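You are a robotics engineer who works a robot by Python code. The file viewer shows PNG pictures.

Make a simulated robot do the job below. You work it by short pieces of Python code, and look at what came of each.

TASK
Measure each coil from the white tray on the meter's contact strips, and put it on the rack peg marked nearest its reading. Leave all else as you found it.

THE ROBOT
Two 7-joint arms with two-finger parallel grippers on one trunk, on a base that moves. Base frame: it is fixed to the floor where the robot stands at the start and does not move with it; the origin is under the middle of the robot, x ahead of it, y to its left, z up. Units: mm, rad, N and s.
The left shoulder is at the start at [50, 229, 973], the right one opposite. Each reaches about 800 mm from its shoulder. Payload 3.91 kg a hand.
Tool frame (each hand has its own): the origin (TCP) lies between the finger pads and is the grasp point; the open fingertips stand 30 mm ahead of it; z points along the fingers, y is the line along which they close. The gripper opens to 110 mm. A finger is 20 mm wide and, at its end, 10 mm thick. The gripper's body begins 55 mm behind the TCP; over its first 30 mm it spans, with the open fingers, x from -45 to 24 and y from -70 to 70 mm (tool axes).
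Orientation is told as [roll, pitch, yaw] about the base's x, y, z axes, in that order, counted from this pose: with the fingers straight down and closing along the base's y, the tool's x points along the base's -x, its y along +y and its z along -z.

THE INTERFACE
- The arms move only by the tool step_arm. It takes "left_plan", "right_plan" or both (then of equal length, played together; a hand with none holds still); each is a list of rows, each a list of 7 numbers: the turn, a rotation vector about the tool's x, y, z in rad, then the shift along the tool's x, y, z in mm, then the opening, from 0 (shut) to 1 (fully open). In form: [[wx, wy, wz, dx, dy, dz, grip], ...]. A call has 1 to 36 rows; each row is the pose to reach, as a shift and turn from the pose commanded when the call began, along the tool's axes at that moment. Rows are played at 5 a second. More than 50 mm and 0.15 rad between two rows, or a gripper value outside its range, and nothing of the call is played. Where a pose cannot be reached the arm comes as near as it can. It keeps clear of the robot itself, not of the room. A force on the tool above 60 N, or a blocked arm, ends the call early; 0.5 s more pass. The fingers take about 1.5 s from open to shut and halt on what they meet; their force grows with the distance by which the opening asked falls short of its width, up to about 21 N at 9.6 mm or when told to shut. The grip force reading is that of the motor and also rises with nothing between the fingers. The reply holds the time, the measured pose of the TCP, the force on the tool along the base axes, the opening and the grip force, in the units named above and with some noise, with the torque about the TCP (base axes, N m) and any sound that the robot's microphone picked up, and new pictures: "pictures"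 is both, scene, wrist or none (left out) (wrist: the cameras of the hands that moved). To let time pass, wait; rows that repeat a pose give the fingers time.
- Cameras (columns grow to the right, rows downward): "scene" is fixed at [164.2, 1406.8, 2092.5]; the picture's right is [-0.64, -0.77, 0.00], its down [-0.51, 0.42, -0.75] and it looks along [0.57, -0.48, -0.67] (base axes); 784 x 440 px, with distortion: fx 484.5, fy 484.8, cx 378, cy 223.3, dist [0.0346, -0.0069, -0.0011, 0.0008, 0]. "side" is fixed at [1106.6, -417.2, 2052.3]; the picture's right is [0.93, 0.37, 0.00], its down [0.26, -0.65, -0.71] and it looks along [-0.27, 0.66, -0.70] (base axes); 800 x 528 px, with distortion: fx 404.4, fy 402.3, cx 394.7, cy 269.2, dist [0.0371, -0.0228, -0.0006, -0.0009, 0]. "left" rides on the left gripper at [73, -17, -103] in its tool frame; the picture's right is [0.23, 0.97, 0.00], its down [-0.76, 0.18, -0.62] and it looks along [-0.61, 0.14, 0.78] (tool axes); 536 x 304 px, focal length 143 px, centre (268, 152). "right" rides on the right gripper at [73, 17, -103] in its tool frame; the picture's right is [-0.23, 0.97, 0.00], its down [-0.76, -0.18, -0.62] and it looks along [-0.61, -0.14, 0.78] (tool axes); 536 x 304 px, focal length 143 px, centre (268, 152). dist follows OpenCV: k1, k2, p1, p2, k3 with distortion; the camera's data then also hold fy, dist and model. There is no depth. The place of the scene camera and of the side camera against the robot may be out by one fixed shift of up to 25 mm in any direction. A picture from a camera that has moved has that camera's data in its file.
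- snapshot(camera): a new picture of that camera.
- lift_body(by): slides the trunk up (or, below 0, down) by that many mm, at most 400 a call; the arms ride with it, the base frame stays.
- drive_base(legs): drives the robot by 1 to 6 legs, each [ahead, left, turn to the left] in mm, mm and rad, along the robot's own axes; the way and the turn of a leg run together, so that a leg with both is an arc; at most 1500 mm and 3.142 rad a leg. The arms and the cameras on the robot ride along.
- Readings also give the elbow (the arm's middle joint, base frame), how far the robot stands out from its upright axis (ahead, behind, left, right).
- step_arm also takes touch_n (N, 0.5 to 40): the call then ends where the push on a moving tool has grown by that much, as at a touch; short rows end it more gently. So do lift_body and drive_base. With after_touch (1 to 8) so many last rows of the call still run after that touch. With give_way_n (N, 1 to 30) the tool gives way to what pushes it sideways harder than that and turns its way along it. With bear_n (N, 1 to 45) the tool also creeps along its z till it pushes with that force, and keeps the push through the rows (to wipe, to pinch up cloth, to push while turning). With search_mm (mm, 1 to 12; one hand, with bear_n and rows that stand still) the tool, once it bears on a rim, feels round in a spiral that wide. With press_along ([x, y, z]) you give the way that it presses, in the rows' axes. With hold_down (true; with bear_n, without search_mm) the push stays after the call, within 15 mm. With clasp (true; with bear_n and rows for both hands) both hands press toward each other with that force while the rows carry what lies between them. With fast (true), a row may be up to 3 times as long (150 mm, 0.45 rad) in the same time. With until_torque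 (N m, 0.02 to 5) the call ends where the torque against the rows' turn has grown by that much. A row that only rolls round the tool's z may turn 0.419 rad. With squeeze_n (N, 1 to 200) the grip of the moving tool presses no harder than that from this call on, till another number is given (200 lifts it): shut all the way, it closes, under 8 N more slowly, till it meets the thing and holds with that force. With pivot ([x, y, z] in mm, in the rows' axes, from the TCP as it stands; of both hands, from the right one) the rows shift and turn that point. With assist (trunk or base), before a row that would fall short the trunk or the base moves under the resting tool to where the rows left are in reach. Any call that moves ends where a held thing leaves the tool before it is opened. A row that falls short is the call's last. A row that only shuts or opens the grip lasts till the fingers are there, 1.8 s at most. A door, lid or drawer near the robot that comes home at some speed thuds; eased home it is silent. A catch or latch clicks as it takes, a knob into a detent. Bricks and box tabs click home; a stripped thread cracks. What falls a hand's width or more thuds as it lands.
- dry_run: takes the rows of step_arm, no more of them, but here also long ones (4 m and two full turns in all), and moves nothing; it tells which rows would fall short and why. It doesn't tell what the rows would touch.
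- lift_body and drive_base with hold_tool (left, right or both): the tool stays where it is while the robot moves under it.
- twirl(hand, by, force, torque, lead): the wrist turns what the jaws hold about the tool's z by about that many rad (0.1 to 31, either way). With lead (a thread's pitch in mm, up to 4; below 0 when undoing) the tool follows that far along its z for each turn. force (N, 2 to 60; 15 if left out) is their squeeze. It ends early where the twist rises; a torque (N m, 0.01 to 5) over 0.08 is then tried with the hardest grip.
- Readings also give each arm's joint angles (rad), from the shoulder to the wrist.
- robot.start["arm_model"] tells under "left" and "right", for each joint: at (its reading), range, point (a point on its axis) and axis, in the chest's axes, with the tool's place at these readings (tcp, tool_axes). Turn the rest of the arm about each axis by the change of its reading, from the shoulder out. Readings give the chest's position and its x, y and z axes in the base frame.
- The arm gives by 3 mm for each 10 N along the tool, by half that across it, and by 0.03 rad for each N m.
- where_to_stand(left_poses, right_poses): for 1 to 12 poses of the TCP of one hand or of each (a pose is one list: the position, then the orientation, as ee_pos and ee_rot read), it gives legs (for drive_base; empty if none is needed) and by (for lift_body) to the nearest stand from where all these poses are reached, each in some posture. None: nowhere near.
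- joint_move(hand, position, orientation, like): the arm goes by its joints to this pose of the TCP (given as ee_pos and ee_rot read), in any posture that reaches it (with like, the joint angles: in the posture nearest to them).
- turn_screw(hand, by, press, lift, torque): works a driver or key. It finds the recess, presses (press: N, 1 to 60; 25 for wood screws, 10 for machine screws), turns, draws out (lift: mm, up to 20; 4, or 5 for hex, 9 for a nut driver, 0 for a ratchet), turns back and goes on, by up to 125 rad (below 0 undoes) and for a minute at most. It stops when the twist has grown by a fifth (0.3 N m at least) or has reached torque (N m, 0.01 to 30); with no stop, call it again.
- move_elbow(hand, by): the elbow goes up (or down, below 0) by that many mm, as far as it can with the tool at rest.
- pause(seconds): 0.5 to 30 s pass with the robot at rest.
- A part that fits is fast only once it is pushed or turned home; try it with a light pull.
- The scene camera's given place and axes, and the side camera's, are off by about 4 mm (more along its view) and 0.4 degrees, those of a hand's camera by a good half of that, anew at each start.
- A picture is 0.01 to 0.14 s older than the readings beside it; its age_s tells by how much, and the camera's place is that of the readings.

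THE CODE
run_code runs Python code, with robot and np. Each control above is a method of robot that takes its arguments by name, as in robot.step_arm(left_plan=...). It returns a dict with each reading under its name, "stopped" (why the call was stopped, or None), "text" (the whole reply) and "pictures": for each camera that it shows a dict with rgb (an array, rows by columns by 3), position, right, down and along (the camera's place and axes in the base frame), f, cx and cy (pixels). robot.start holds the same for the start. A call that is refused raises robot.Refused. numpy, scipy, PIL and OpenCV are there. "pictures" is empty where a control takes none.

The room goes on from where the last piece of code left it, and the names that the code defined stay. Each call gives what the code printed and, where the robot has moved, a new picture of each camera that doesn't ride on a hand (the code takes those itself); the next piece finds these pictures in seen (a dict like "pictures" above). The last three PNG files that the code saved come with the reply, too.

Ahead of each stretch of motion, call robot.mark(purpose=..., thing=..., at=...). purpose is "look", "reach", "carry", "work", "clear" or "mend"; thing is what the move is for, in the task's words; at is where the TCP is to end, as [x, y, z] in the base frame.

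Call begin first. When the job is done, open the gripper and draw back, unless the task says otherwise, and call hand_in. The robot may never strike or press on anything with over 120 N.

Request:
begin()

```text
The code runs in /workdir/runs/start0.
clock: 0.0
left_ee_pos: [397.1, 124.9, 848.7]
left_ee_rot: [0.002, 0.0, -0.001]
left_contact_force: [0.9, -0.4, -0.2]
left_torque: [0.04, 0.0, 0.02]
left_finger_gap: 110.0
left_gripper_force: 0.0
left_joint angles: [1.307, 0.579, -1.037, 1.979, 1.511, -2.011, 1.326]
left_elbow: [311.0, 384.0, 914.4]
right_ee_pos: [334.9, -247.5, 891.6]
right_ee_rot: [-0.001, -0.002, 0.0]
right_contact_force: [0.1, 0.3, -0.1]
right_torque: [0.0, 0.0, 0.01]
right_finger_gap: 110.0
right_gripper_force: 0.2
right_joint angles: [1.356, 1.052, -0.908, 2.227, -1.354, 2.011, -1.953]
right_elbow: [215.0, -490.2, 951.3]
trunk travel left (down, up): [-193.0, 310.0]
robot x, y, heading: [-0.6, 3.2, 0.0]
stands out: [442.0, 295.0, 453.0, 560.0]
chest position: [-0.6, -0.7, 973.7]
chest axes: [[1.0, 0.0, 0.0], [0.0, 1.0, 0.0], [0.0, 0.0, 1.0]]
at 0 s; pictures: scene, side
```

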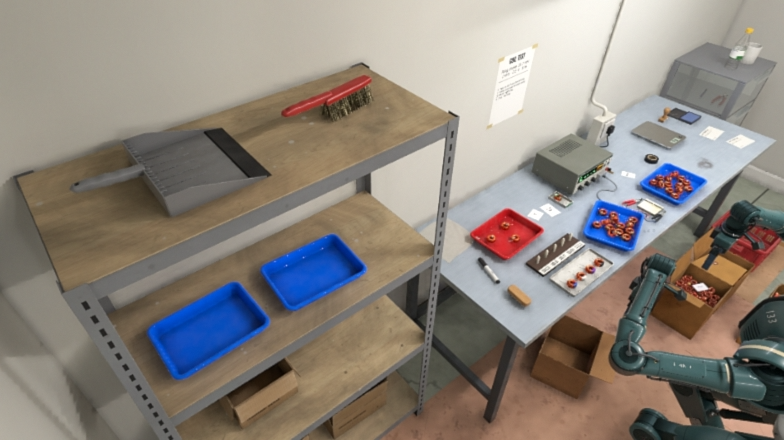

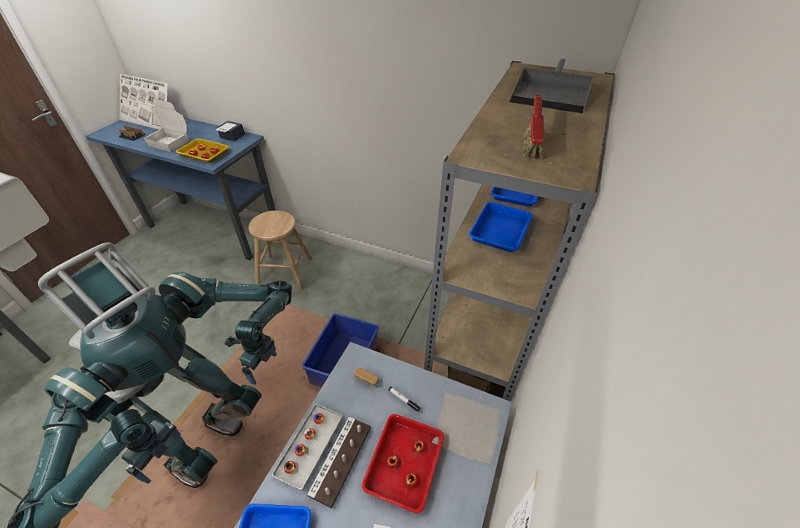

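```python
from PIL import Image
import cv2
print(robot.start.keys())
print(robot.start['text'])
print(robot.start['arm_model'])
P=robot.start['pictures']
for k,v in P.items(): print(k,{a:b for a,b in v.items() if a!='rgb'})
def crop(p,box,s,name):
    im=Image.fromarray(p['rgb']).crop(box); im=im.resize((int(im.width*s),int(im.height*s)),Image.BICUBIC); im.save(name)
crop(P['scene'],(460,110,720,320),5,'a.png')
crop(P['side'],(230,340,520,528),5,'b.png')
crop(P['scene'],(470,35,560,135),9,'c.png')
```

```text
dict_keys(['stopped', 'text', 'clock', 'left_ee_pos', 'left_ee_rot', 'left_contact_force', 'left_torque', 'left_finger_gap', 'left_gripper_force', 'left_joint angles', 'left_elbow', 'right_ee_pos', 'right_ee_rot', 'right_contact_force', 'right_torque', 'right_finger_gap', 'right_gripper_force', 'right_joint angles', 'right_elbow', 'trunk travel left (down, up)', 'robot x, y, heading', 'stands out', 'chest position', 'chest axes', 'pictures', 'arm_model'])
clock: 0.0
left_ee_pos: [397.1, 124.9, 848.7]
left_ee_rot: [0.002, 0.0, -0.001]
left_contact_force: [0.9, -0.4, -0.2]
left_torque: [0.04, 0.0, 0.02]
left_finger_gap: 110.0
left_gripper_force: 0.0
left_joint angles: [1.307, 0.579, -1.037, 1.979, 1.511, -2.011, 1.326]
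left_elbow: [311.0, 384.0, 914.4]
right_ee_pos: [334.9, -247.5, 891.6]
right_ee_rot: [-0.001, -0.002, 0.0]
right_contact_force: [0.1, 0.3, -0.1]
right_torque: [0.0, 0.0, 0.01]
right_finger_gap: 110.0
right_gripper_force: 0.2
right_joint angles: [1.356, 1.052, -0.908, 2.227, -1.354, 2.011, -1.953]
right_elbow: [215.0, -490.2, 951.3]
trunk travel left (down, up): [-193.0, 310.0]
robot x, y, heading: [-0.6, 3.2, 0.0]
stands out: [442.0, 295.0, 453.0, 560.0]
chest position: [-0.6, -0.7, 973.7]
chest axes: [[1.0, 0.0, 0.0], [0.0, 1.0, 0.0], [0.0, 0.0, 1.0]]
{'left': {'at': [1.30655, 0.5791, -1.0362, 1.97903, 1.51076, -2.0101, 1.32697], 'range': [[-1.15192, 2.96706], [-0.40143, 2.56563], [-2.56563, 2.56563], [0.03491, 2.51327], [-2.86234, 2.86234], [-2.00713, 2.00713], [-3.00197, 3.00197]], 'point': [[50.0, 164.6, 0.0], [50.0, 229.0, 0.0], [125.1, 279.9, -20.3], [312.2, 384.2, -60.4], [352.7, 304.3, -20.6], [397.3, 125.1, 66.1], [397.3, 125.1, 11.1]], 'axis': [[0.0, -1.0, 0.0], [0.2612, 0.0, 0.9653], [-0.8079, -0.5472, 0.2186], [0.0444, -0.4264, -0.9034], [-0.2186, 0.8783, -0.4253], [-0.9704, -0.2416, 0.0], [0.0, 0.0, 1.0]], 'slides': [False, False, False, False, False, False, False], 'tcp': [397.3, 125.1, -123.9], 'tool_axes': [[-1.0, -0.0001, 0.0], [-0.0001, 1.0, 0.0], [0.0, 0.0, -1.0]]}, 'right': {'at': [1.3556, 1.05226, -0.90757, 2.22756, -1.35472, 2.00992, -1.95372], 'range': [[-1.15192, 2.96706], [-0.40143, 2.56563], [-2.56563, 2.56563], [0.03491, 2.51327], [-2.86234, 2.86234], [-2.00713, 2.00713], [-3.00197, 3.00197]], 'point': [[50.0, -164.6, 0.0], [50.0, -229.0, 0.0], [95.0, -309.8, -9.8], [216.1, -490.4, -23.7], [266.0, -418.8, 21.0], [334.9, -247.5, 107.7], [334.9, -247.5, 52.7]], 'axis': [[0.0, -1.0, 0.0], [-0.2135, 0.0, -0.9769], [0.4842, -0.8686, -0.1058], [-0.3541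, -0.3051, 0.884], [0.338, 0.8396, 0.4251], [-0.9276, 0.3735, -0.0002], [0.0001, -0.0001, -1.0]], 'slides': [False, False, False, False, False, False, False], 'tcp': [335.0, -247.6, -82.3], 'tool_axes': [[-1.0, -0.0002, -0.0001], [-0.0002, 1.0, -0.0001], [0.0001, -0.0001, -1.0]]}}
scene {'position': array([ 164.2, 1406.8, 2092.5]), 'right': array([-0.6379, -0.7701,  0.    ]), 'down': array([-0.5124,  0.4245, -0.7465]), 'along': array([ 0.5749, -0.4762, -0.6654]), 'f': 484.5, 'cx': 378.0, 'cy': 223.3, 'fy': 484.8, 'dist': array([ 0.0346, -0.0069, -0.0011,  0.0008,  0.    ]), 'model': 'radial', 'age_s': 0.034}
right {'position': array([ 261.8, -230.5,  994.2]), 'right': array([ 0.2274,  0.9738, -0.    ]), 'down': array([ 0.7607, -0.1777,  0.6242]), 'along': array([ 0.6078, -0.142 , -0.7813]), 'f': 143.2, 'cx': 268.0, 'cy': 152.0, 'age_s': 0.036}
left {'position': array([324.5, 107.4, 952.4]), 'right': array([-0.2281,  0.9736,  0.0022]), 'down': array([0.7615, 0.177 , 0.6236]), 'along': array([ 0.6068,  0.1439, -0.7817]), 'f': 143.2, 'cx': 268.0, 'cy': 152.0, 'age_s': 0.026}
side {'position': array([1106.6, -417.2, 2052.3]), 'right': array([0.9272, 0.3746, 0.    ]), 'down': array([ 0.2621, -0.6486, -0.7146]), 'along': array([-0.2677,  0.6626, -0.6995]), 'f': 404.4, 'cx': 394.7, 'cy': 269.2, 'fy': 402.3, 'dist': array([ 0.0371, -0.0228, -0.0006, -0.0009,  0.    ]), 'model': 'radial', 'age_s': 0.039}
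at 0 s; pictures: a.png, b.png, c.png
```

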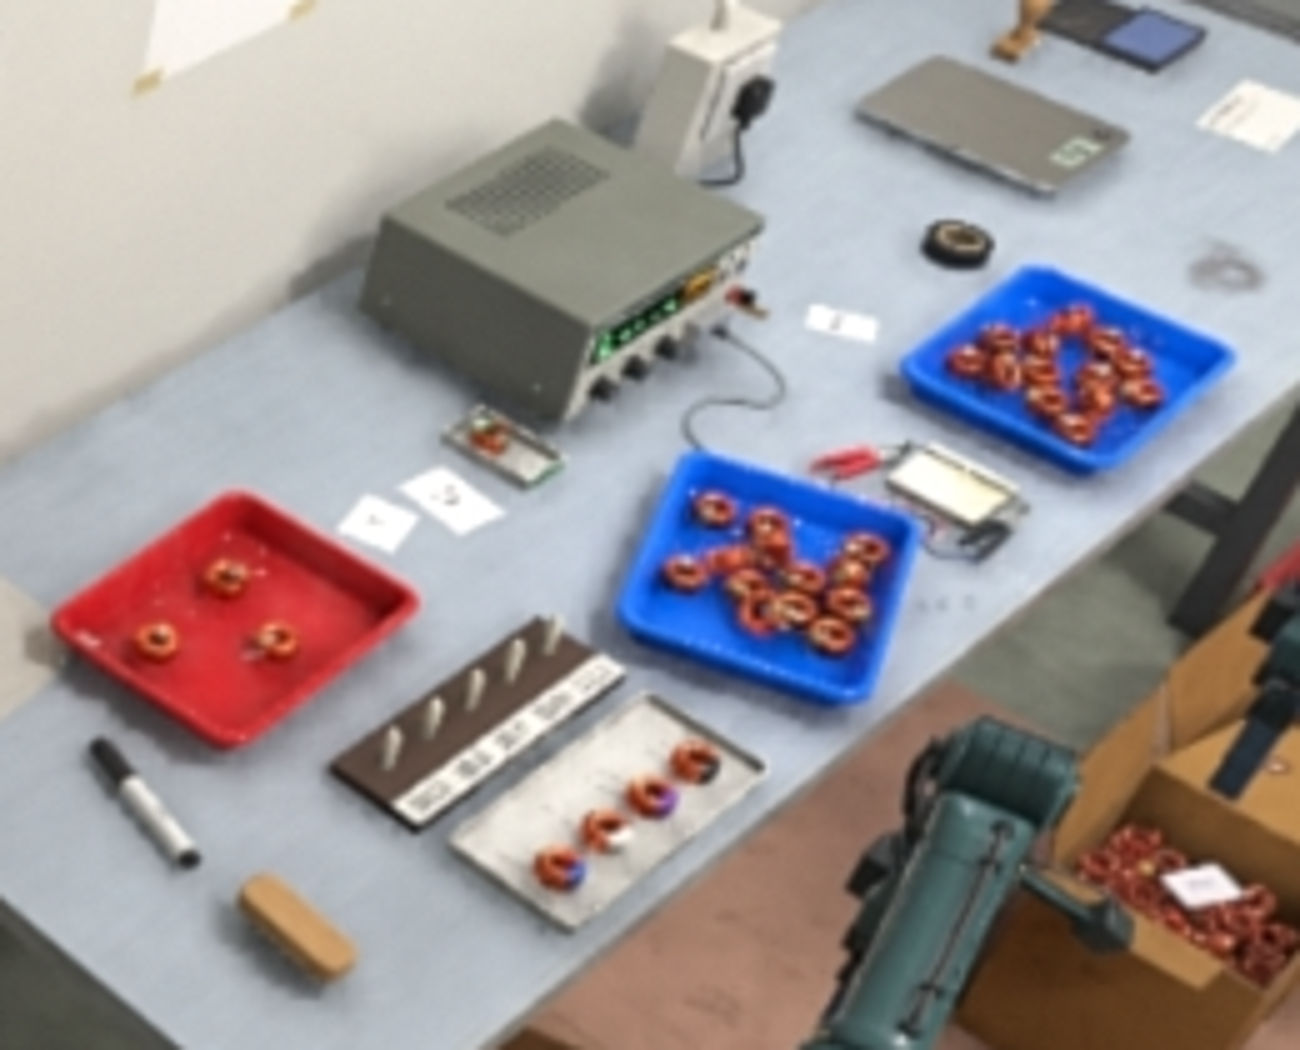

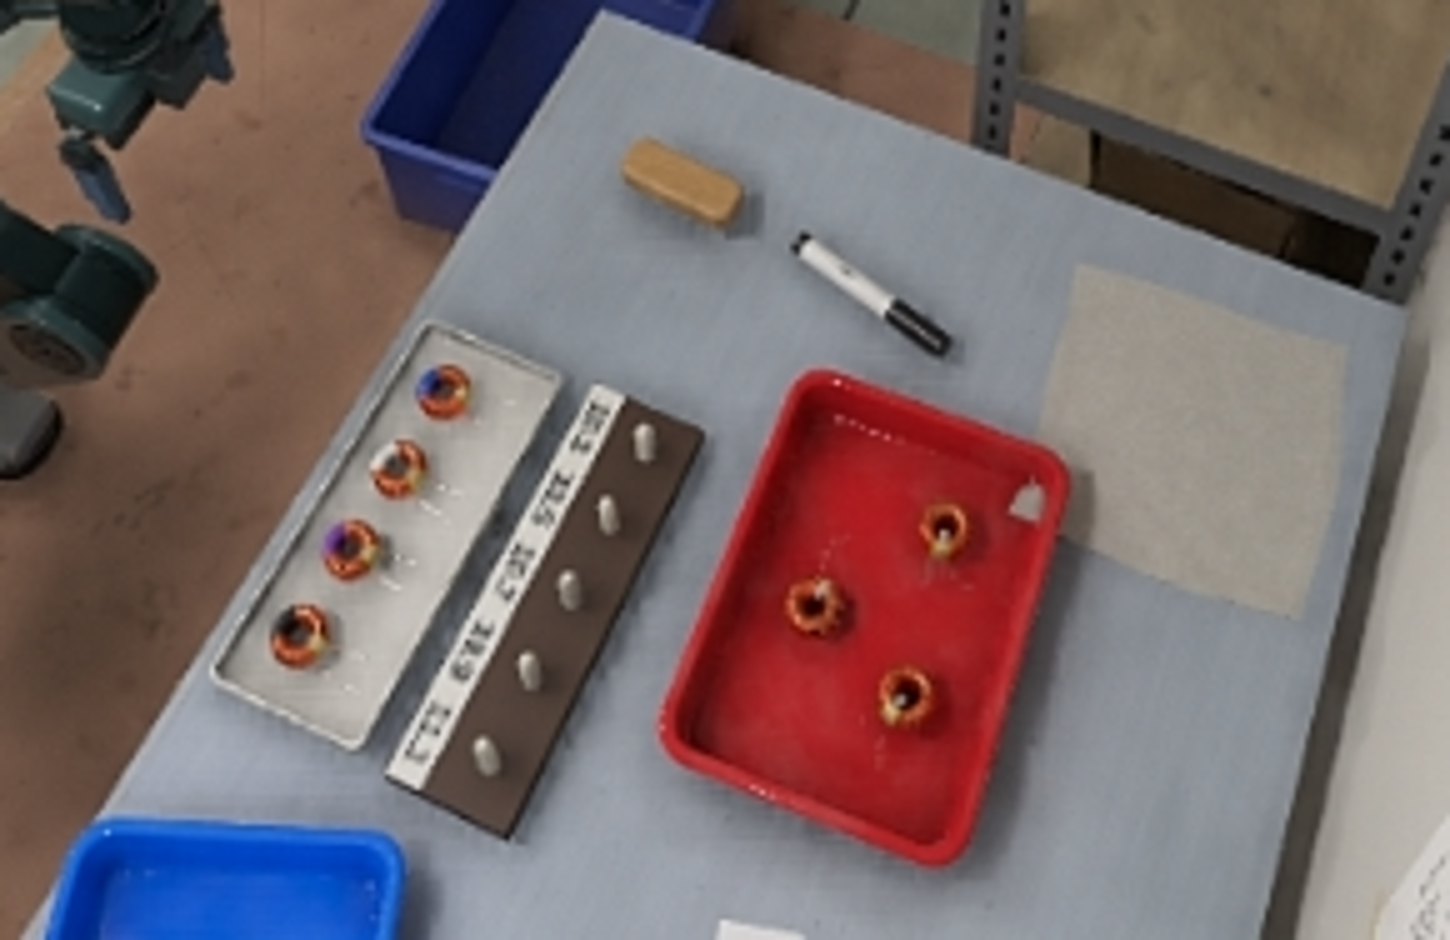

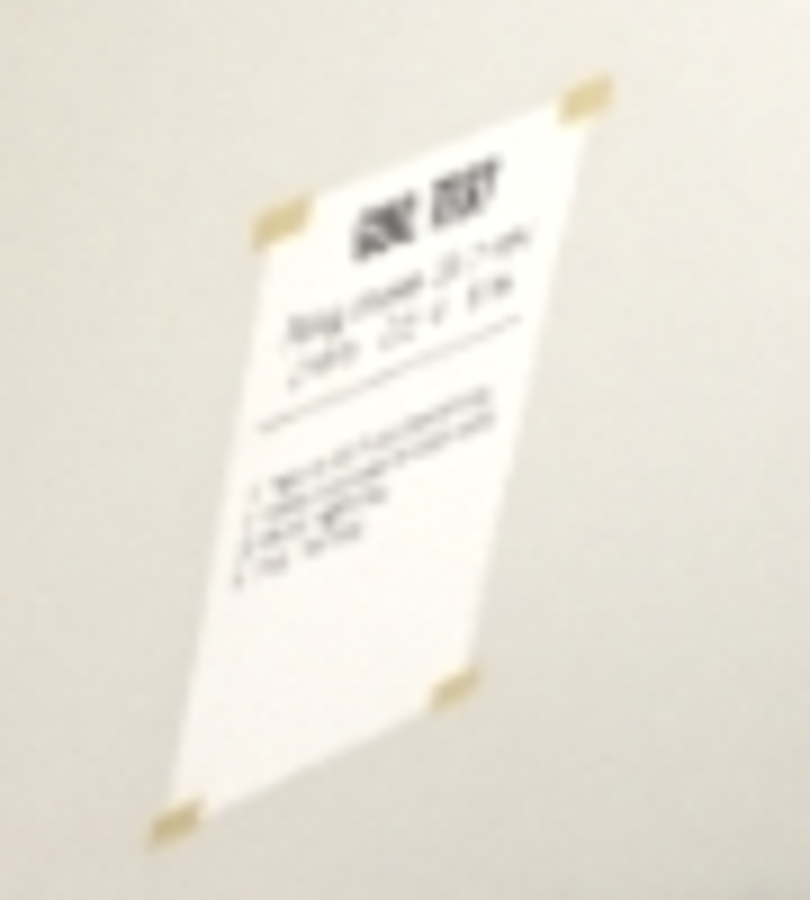

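```python
crop(P['left'],(0,0,536,304),3,'a.png')
crop(P['right'],(0,0,536,304),3,'b.png')
```

```text
at 0 s; pictures: a.png, b.png
```

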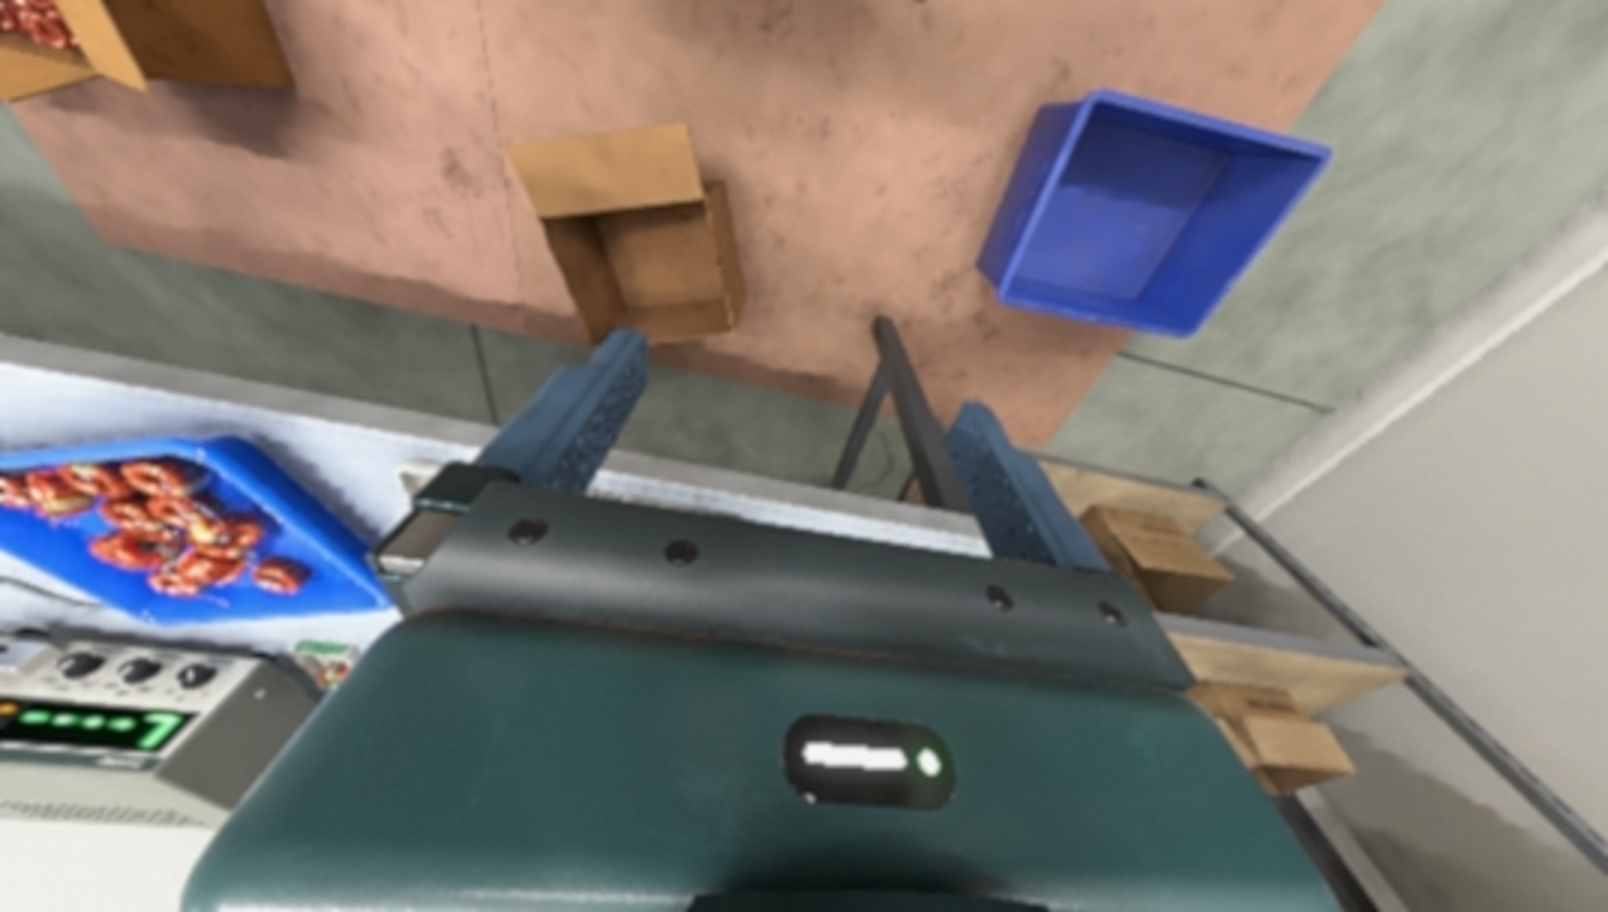

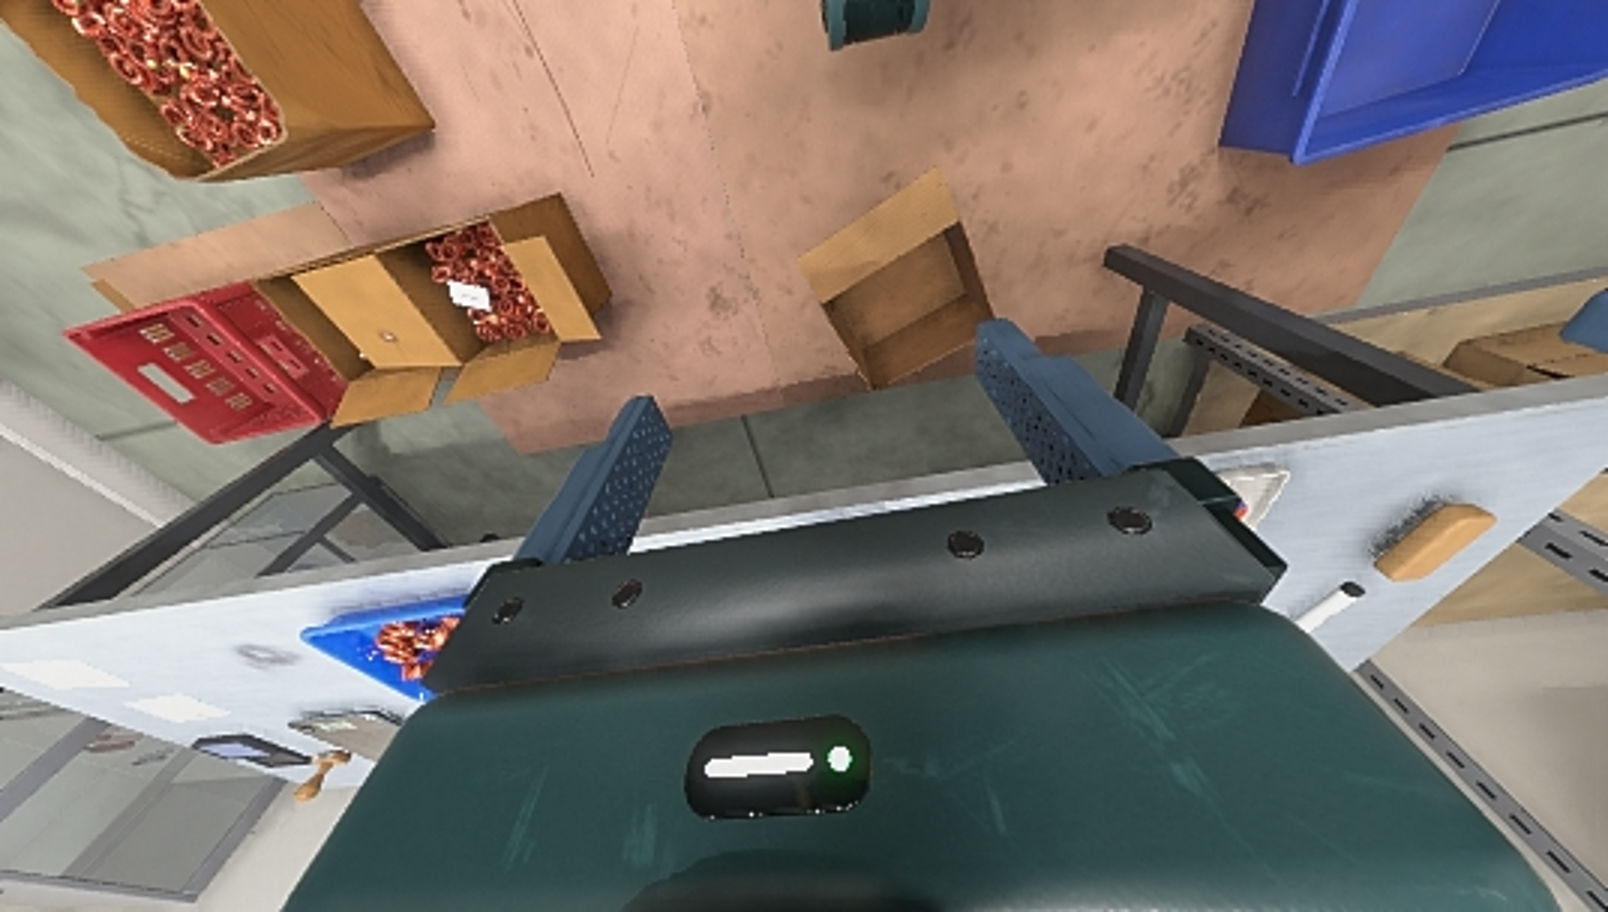

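```python
from scipy.spatial.transform import Rotation as Rot
def snap(cam,n=1):
    acc=0
    for i in range(n):
        r=robot.snapshot(camera=cam)
        p=r['pictures'][cam]
        acc=acc+p['rgb'].astype(float)
    p=dict(p); p['rgbf']=acc/n; p['rgb']=np.clip(acc/n+0.5,0,255).astype(np.uint8)
    return p
def Kof(p): return np.array([[p['f'],0,p['cx']],[0,p.get('fy',p['f']),p['cy']],[0,0,1.]])
def Rof(p): return np.array([p['right'],p['down'],p['along']]).T
def ray(p,u,v):
    d=np.array(p.get('dist',np.zeros(5)),float)
    xy=cv2.undistortPoints(np.array([[[u,v]]],float),Kof(p),d)[0,0]
    r=Rof(p)@np.array([xy[0],xy[1],1]); return r/np.linalg.norm(r)
def proj(p,X):
    X=np.atleast_2d(np.array(X,float)); Xc=(X-p['position'])@Rof(p)
    d=np.array(p.get('dist',np.zeros(5)),float)
    return cv2.projectPoints(Xc,np.zeros(3),np.zeros(3),Kof(p),d)[0][:,0,:]
def onz(p,u,v,z):
    r=ray(p,u,v); o=np.array(p['position']); return o+r*(z-o[2])/r[2]
def tri(obs):
    A=np.zeros((3,3));b=np.zeros(3)
    for p,u,v in obs:
        r=ray(p,u,v);M=np.eye(3)-np.outer(r,r);A+=M;b+=M@p['position']
    X=np.linalg.solve(A,b)
    return X,[np.linalg.norm(np.cross(X-p['position'],ray(p,u,v))) for p,u,v in obs]
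def unc(box,s,x,y): return box[0]+(x+.5)/s-.5, box[1]+(y+.5)/s-.5
np.set_printoptions(precision=1,suppress=True)
S0=snap('scene',8); D0=snap('side',8)
bs=(460,110,720,320); bd=(230,340,520,528)
prs={'c1':((559,866),(444,390)),'c2':((606,829),(398,467)),'c3':((651,794),(350,548)),'c4':((694,761),(299,634)),
'trayA':((572,928),(428,320)),'trayB':((768,768),(210,678)),'trayC':((650,692),(358,750)),'trayD':((450,842),(565,374)),
'rackA':((415,822),(597,385)),'rackB':((627,672),(386,775)),'rackC':((543,615),(510,838)),'rackD':((331,765),(704,432)),
'peg1':((396,732),(643,430)),'peg5':((558,618),(483,743)),'pen':((190,858),(800,243))}
for k,(a,b) in prs.items():
    print(k,*tri([(S0,*unc(bs,5,*a)),(D0,*unc(bd,5,*b))]))
print('corner',tri([(S0,526,345),(D0,350.5,342.5)]))
crop(S0,(590,165,690,235),14,'a.png')
crop(S0,(515,225,625,305),13,'b.png')
crop(D0,(265,395,380,515),10,'c.png')
```

```text
c1 [631.6  76.9 716.8] [np.float64(4.944115283675667), np.float64(4.9441152836756235)]
c2 [630.4  18.8 718. ] [np.float64(4.882508629895717), np.float64(4.882508629895575)]
c3 [629.2 -38.6 718.6] [np.float64(4.785302538112591), np.float64(4.785302538112528)]
c4 [627.8 -95.5 718.3] [np.float64(4.936914659339644), np.float64(4.936914659339596)]
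trayA [593.2 118.4 713. ] [np.float64(3.895308895536511), np.float64(3.895308895536517)]
trayB [ 589.4 -137.   714.2] [np.float64(4.564013278482145), np.float64(4.564013278482148)]
trayC [ 694.7 -139.2  715.4] [np.float64(3.2488013765354387), np.float64(3.2488013765353965)]
trayD [700.  117.9 714. ] [np.float64(2.7336828021720123), np.float64(2.733682802172102)]
rackA [726.6 120.2 714.4] [np.float64(5.471267725811115), np.float64(5.471267725810967)]
rackB [ 718.4 -144.7  716.5] [np.float64(3.9478835419336655), np.float64(3.9478835419335048)]
rackC [ 801.7 -148.1  718.2] [np.float64(1.9472755111297304), np.float64(1.9472755111299602)]
rackD [806.7 118.4 711.2] [np.float64(4.435319378732136), np.float64(4.4353193787321095)]
peg1 [778.1  88.7 751.3] [np.float64(4.488573852200447), np.float64(4.488573852200623)]
peg5 [ 773.6 -116.2  753.3] [np.float64(4.504472818467649), np.float64(4.5044728184676925)]
pen [813.7 274.9 707.7] [np.float64(6.138324408483696), np.float64(6.1383244084833475)]
corner (array([580. , 411.1, 689.1]), [np.float64(1.2474564722601271), np.float64(1.2474564722600456)])
at 0 s; pictures: a.png, b.png, c.png
```

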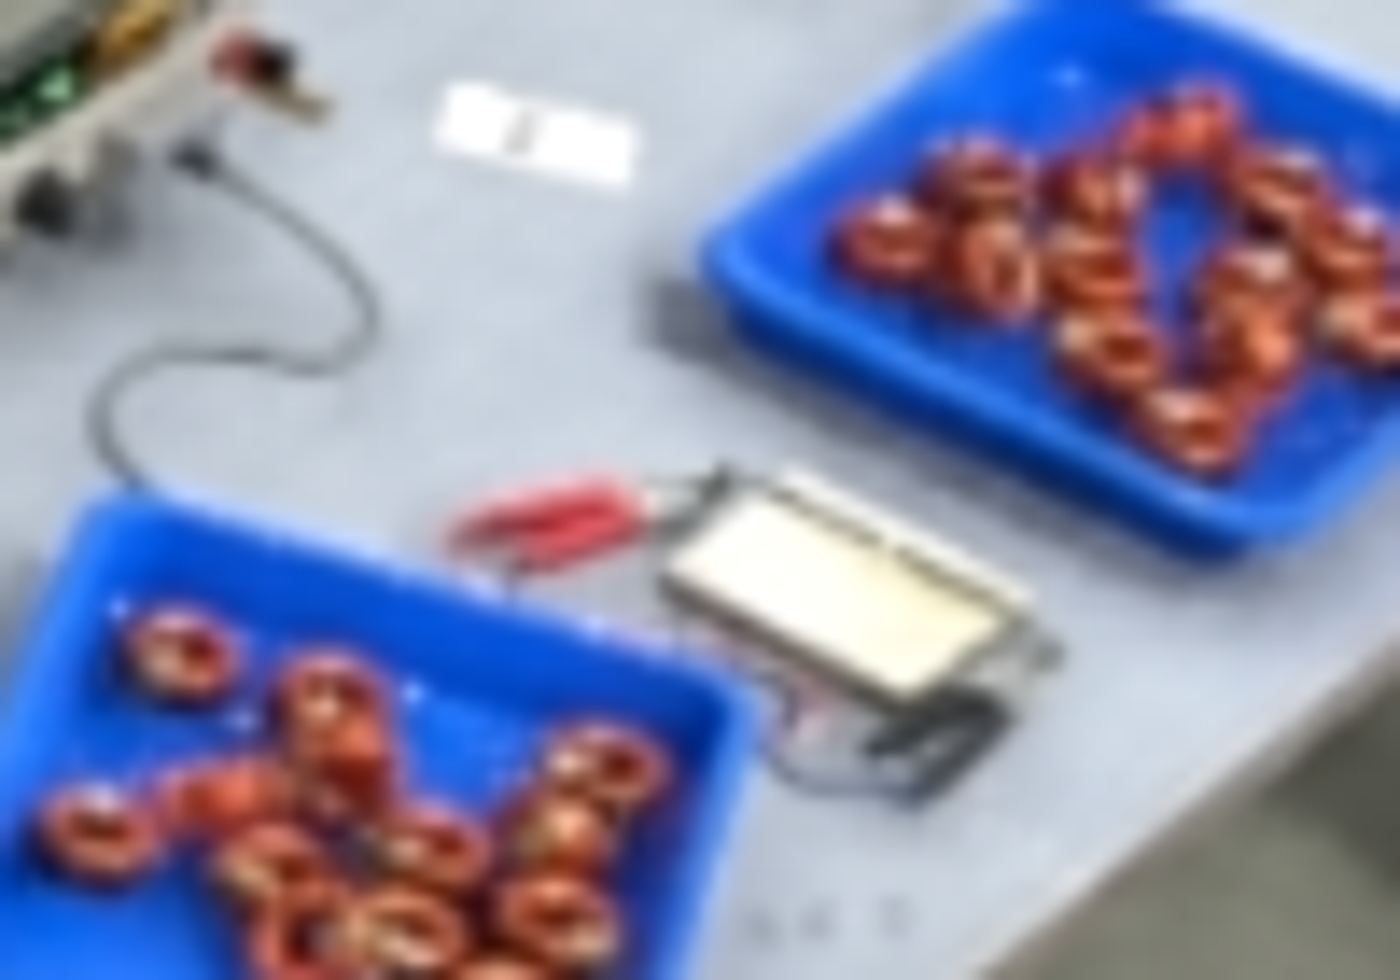

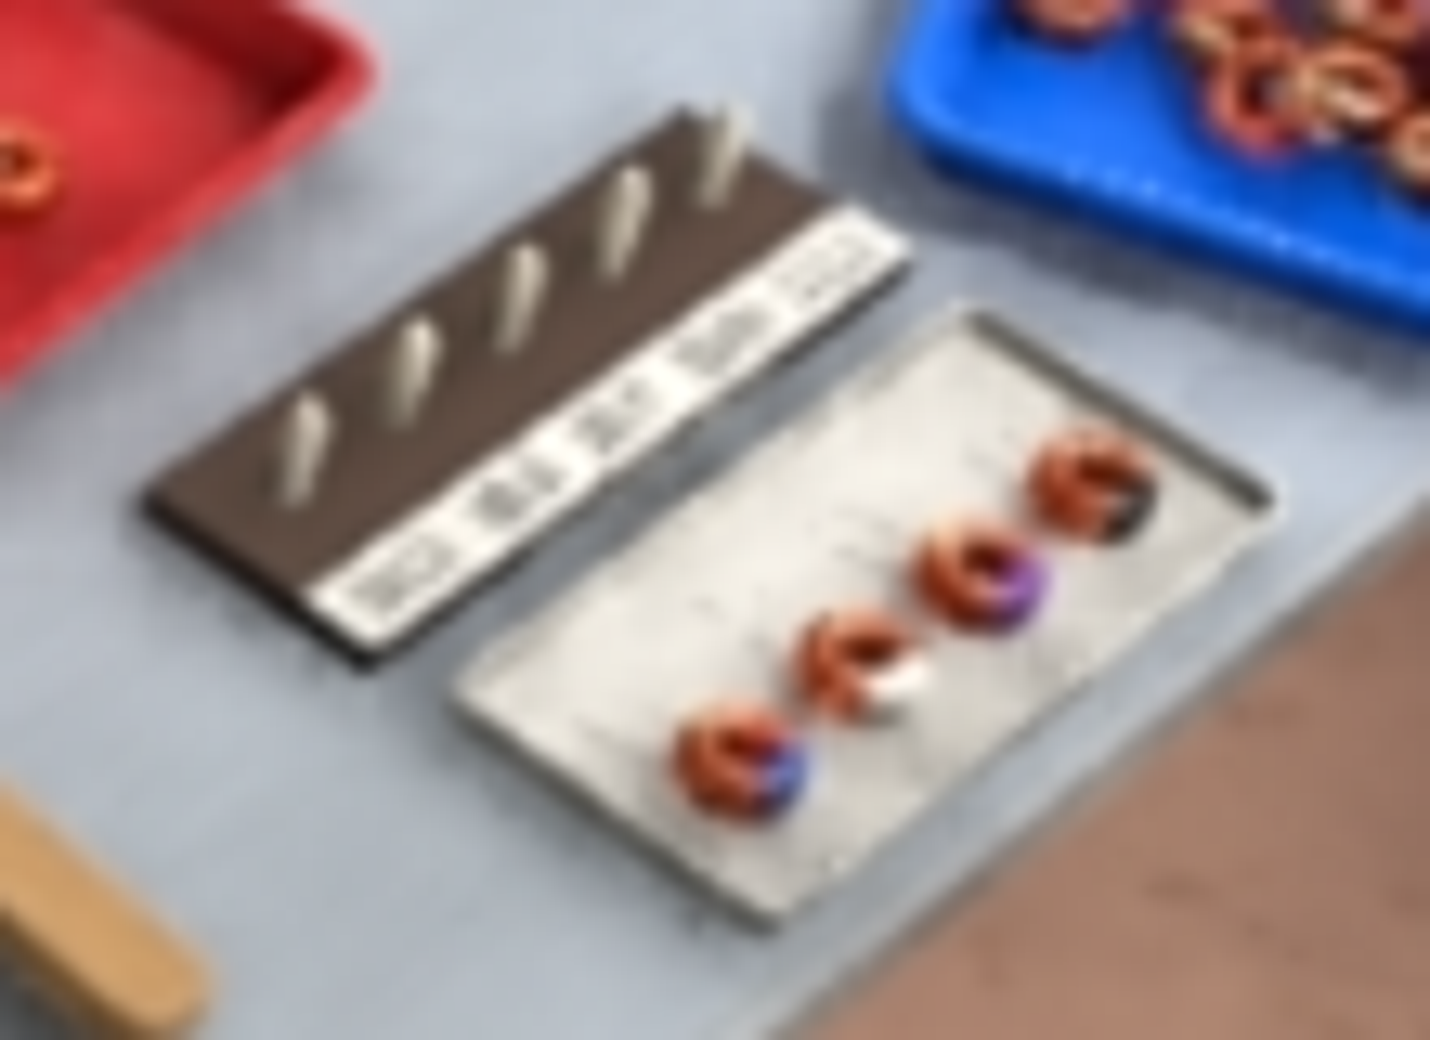

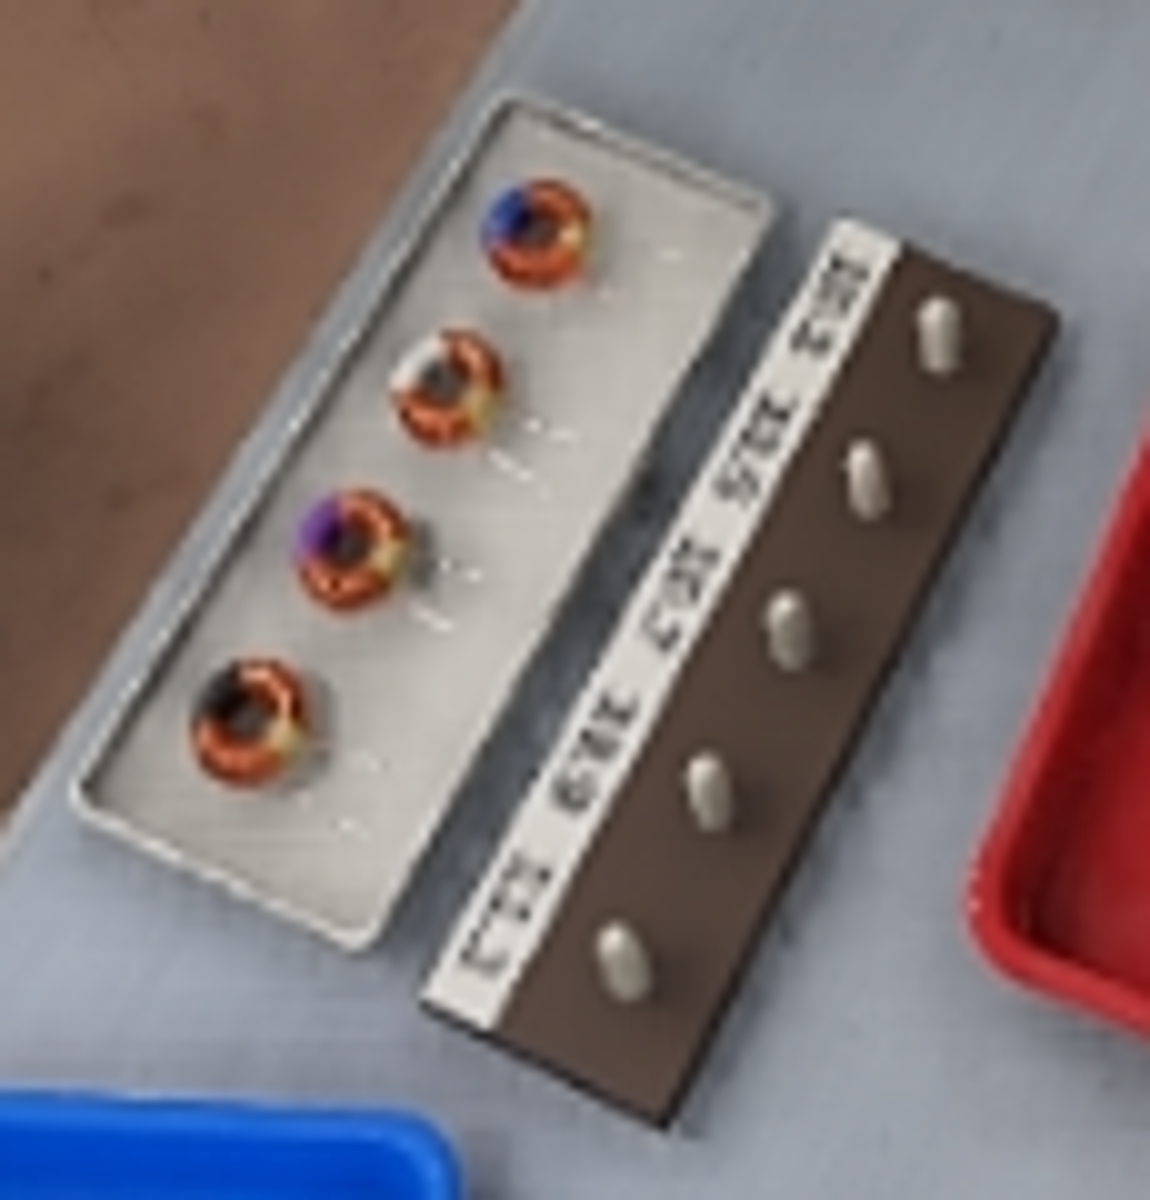

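```python
from PIL import ImageDraw
def topview(p,z,xr,yr,s,name=None,grid=50,interp=cv2.INTER_CUBIC,gain=1.0):
    # image: up=+x, left=+y
    H=int((xr[1]-xr[0])*s);W=int((yr[1]-yr[0])*s)
    xs=xr[1]-(np.arange(H)+.5)/s; ys=yr[1]-(np.arange(W)+.5)/s
    X,Y=np.meshgrid(xs,ys,indexing='ij')
    pts=np.stack([X,Y,np.full_like(X,z)],-1).reshape(-1,3)
    uv=fproj(p,pts).reshape(H,W,2).astype(np.float32)
    src=p.get('rgbf',p['rgb']).astype(np.float32)*gain
    im=cv2.remap(src,uv[...,0],uv[...,1],interp)
    im=Image.fromarray(np.clip(im,0,255).astype(np.uint8)); d=ImageDraw.Draw(im)
    if grid:
        for x in range(int(np.ceil(xr[0]/grid)*grid),int(xr[1]),grid):
            r=(xr[1]-x)*s; d.text((2,r-10),str(x),fill=(255,255,0))
            for y in range(int(np.ceil(yr[0]/grid)*grid),int(yr[1]),grid):
                c=(yr[1]-y)*s; d.line([(c-3,r),(c+3,r)],fill=(0,255,0)); d.line([(c,r-3),(c,r+3)],fill=(0,255,0))
        for y in range(int(np.ceil(yr[0]/grid)*grid),int(yr[1]),grid):
            d.text(((yr[1]-y)*s+2,2),str(y),fill=(255,255,0))
    if name: im.save(name)
    return im
def fproj(p,X):
    Xc=(np.atleast_2d(X)-p['position'])@Rof(p)
    z=np.maximum(Xc[:,2],1e-3); x=Xc[:,0]/z;y=Xc[:,1]/z
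    if 'dist' in p:
        k1,k2,p1,p2,k3=p['dist'];r2=x*x+y*y;g=1+k1*r2+k2*r2*r2+k3*r2**3
        x,y=x*g+2*p1*x*y+p2*(r2+2*x*x),y*g+p1*(r2+2*y*y)+2*p2*x*y
    return np.stack([p['f']*x+p['cx'],p.get('fy',p['f'])*y+p['cy']],-1)
topview(S0,710,(500,1250),(-900,450),1.15,'a.png')
topview(S0,720,(550,850),(-650,-300),4,'b.png',grid=20)
topview(S0,0,(-300,1200),(-1300,800),0.7,'c.png',grid=100)
```

```text
at 0 s; pictures: a.png, b.png, c.png
```

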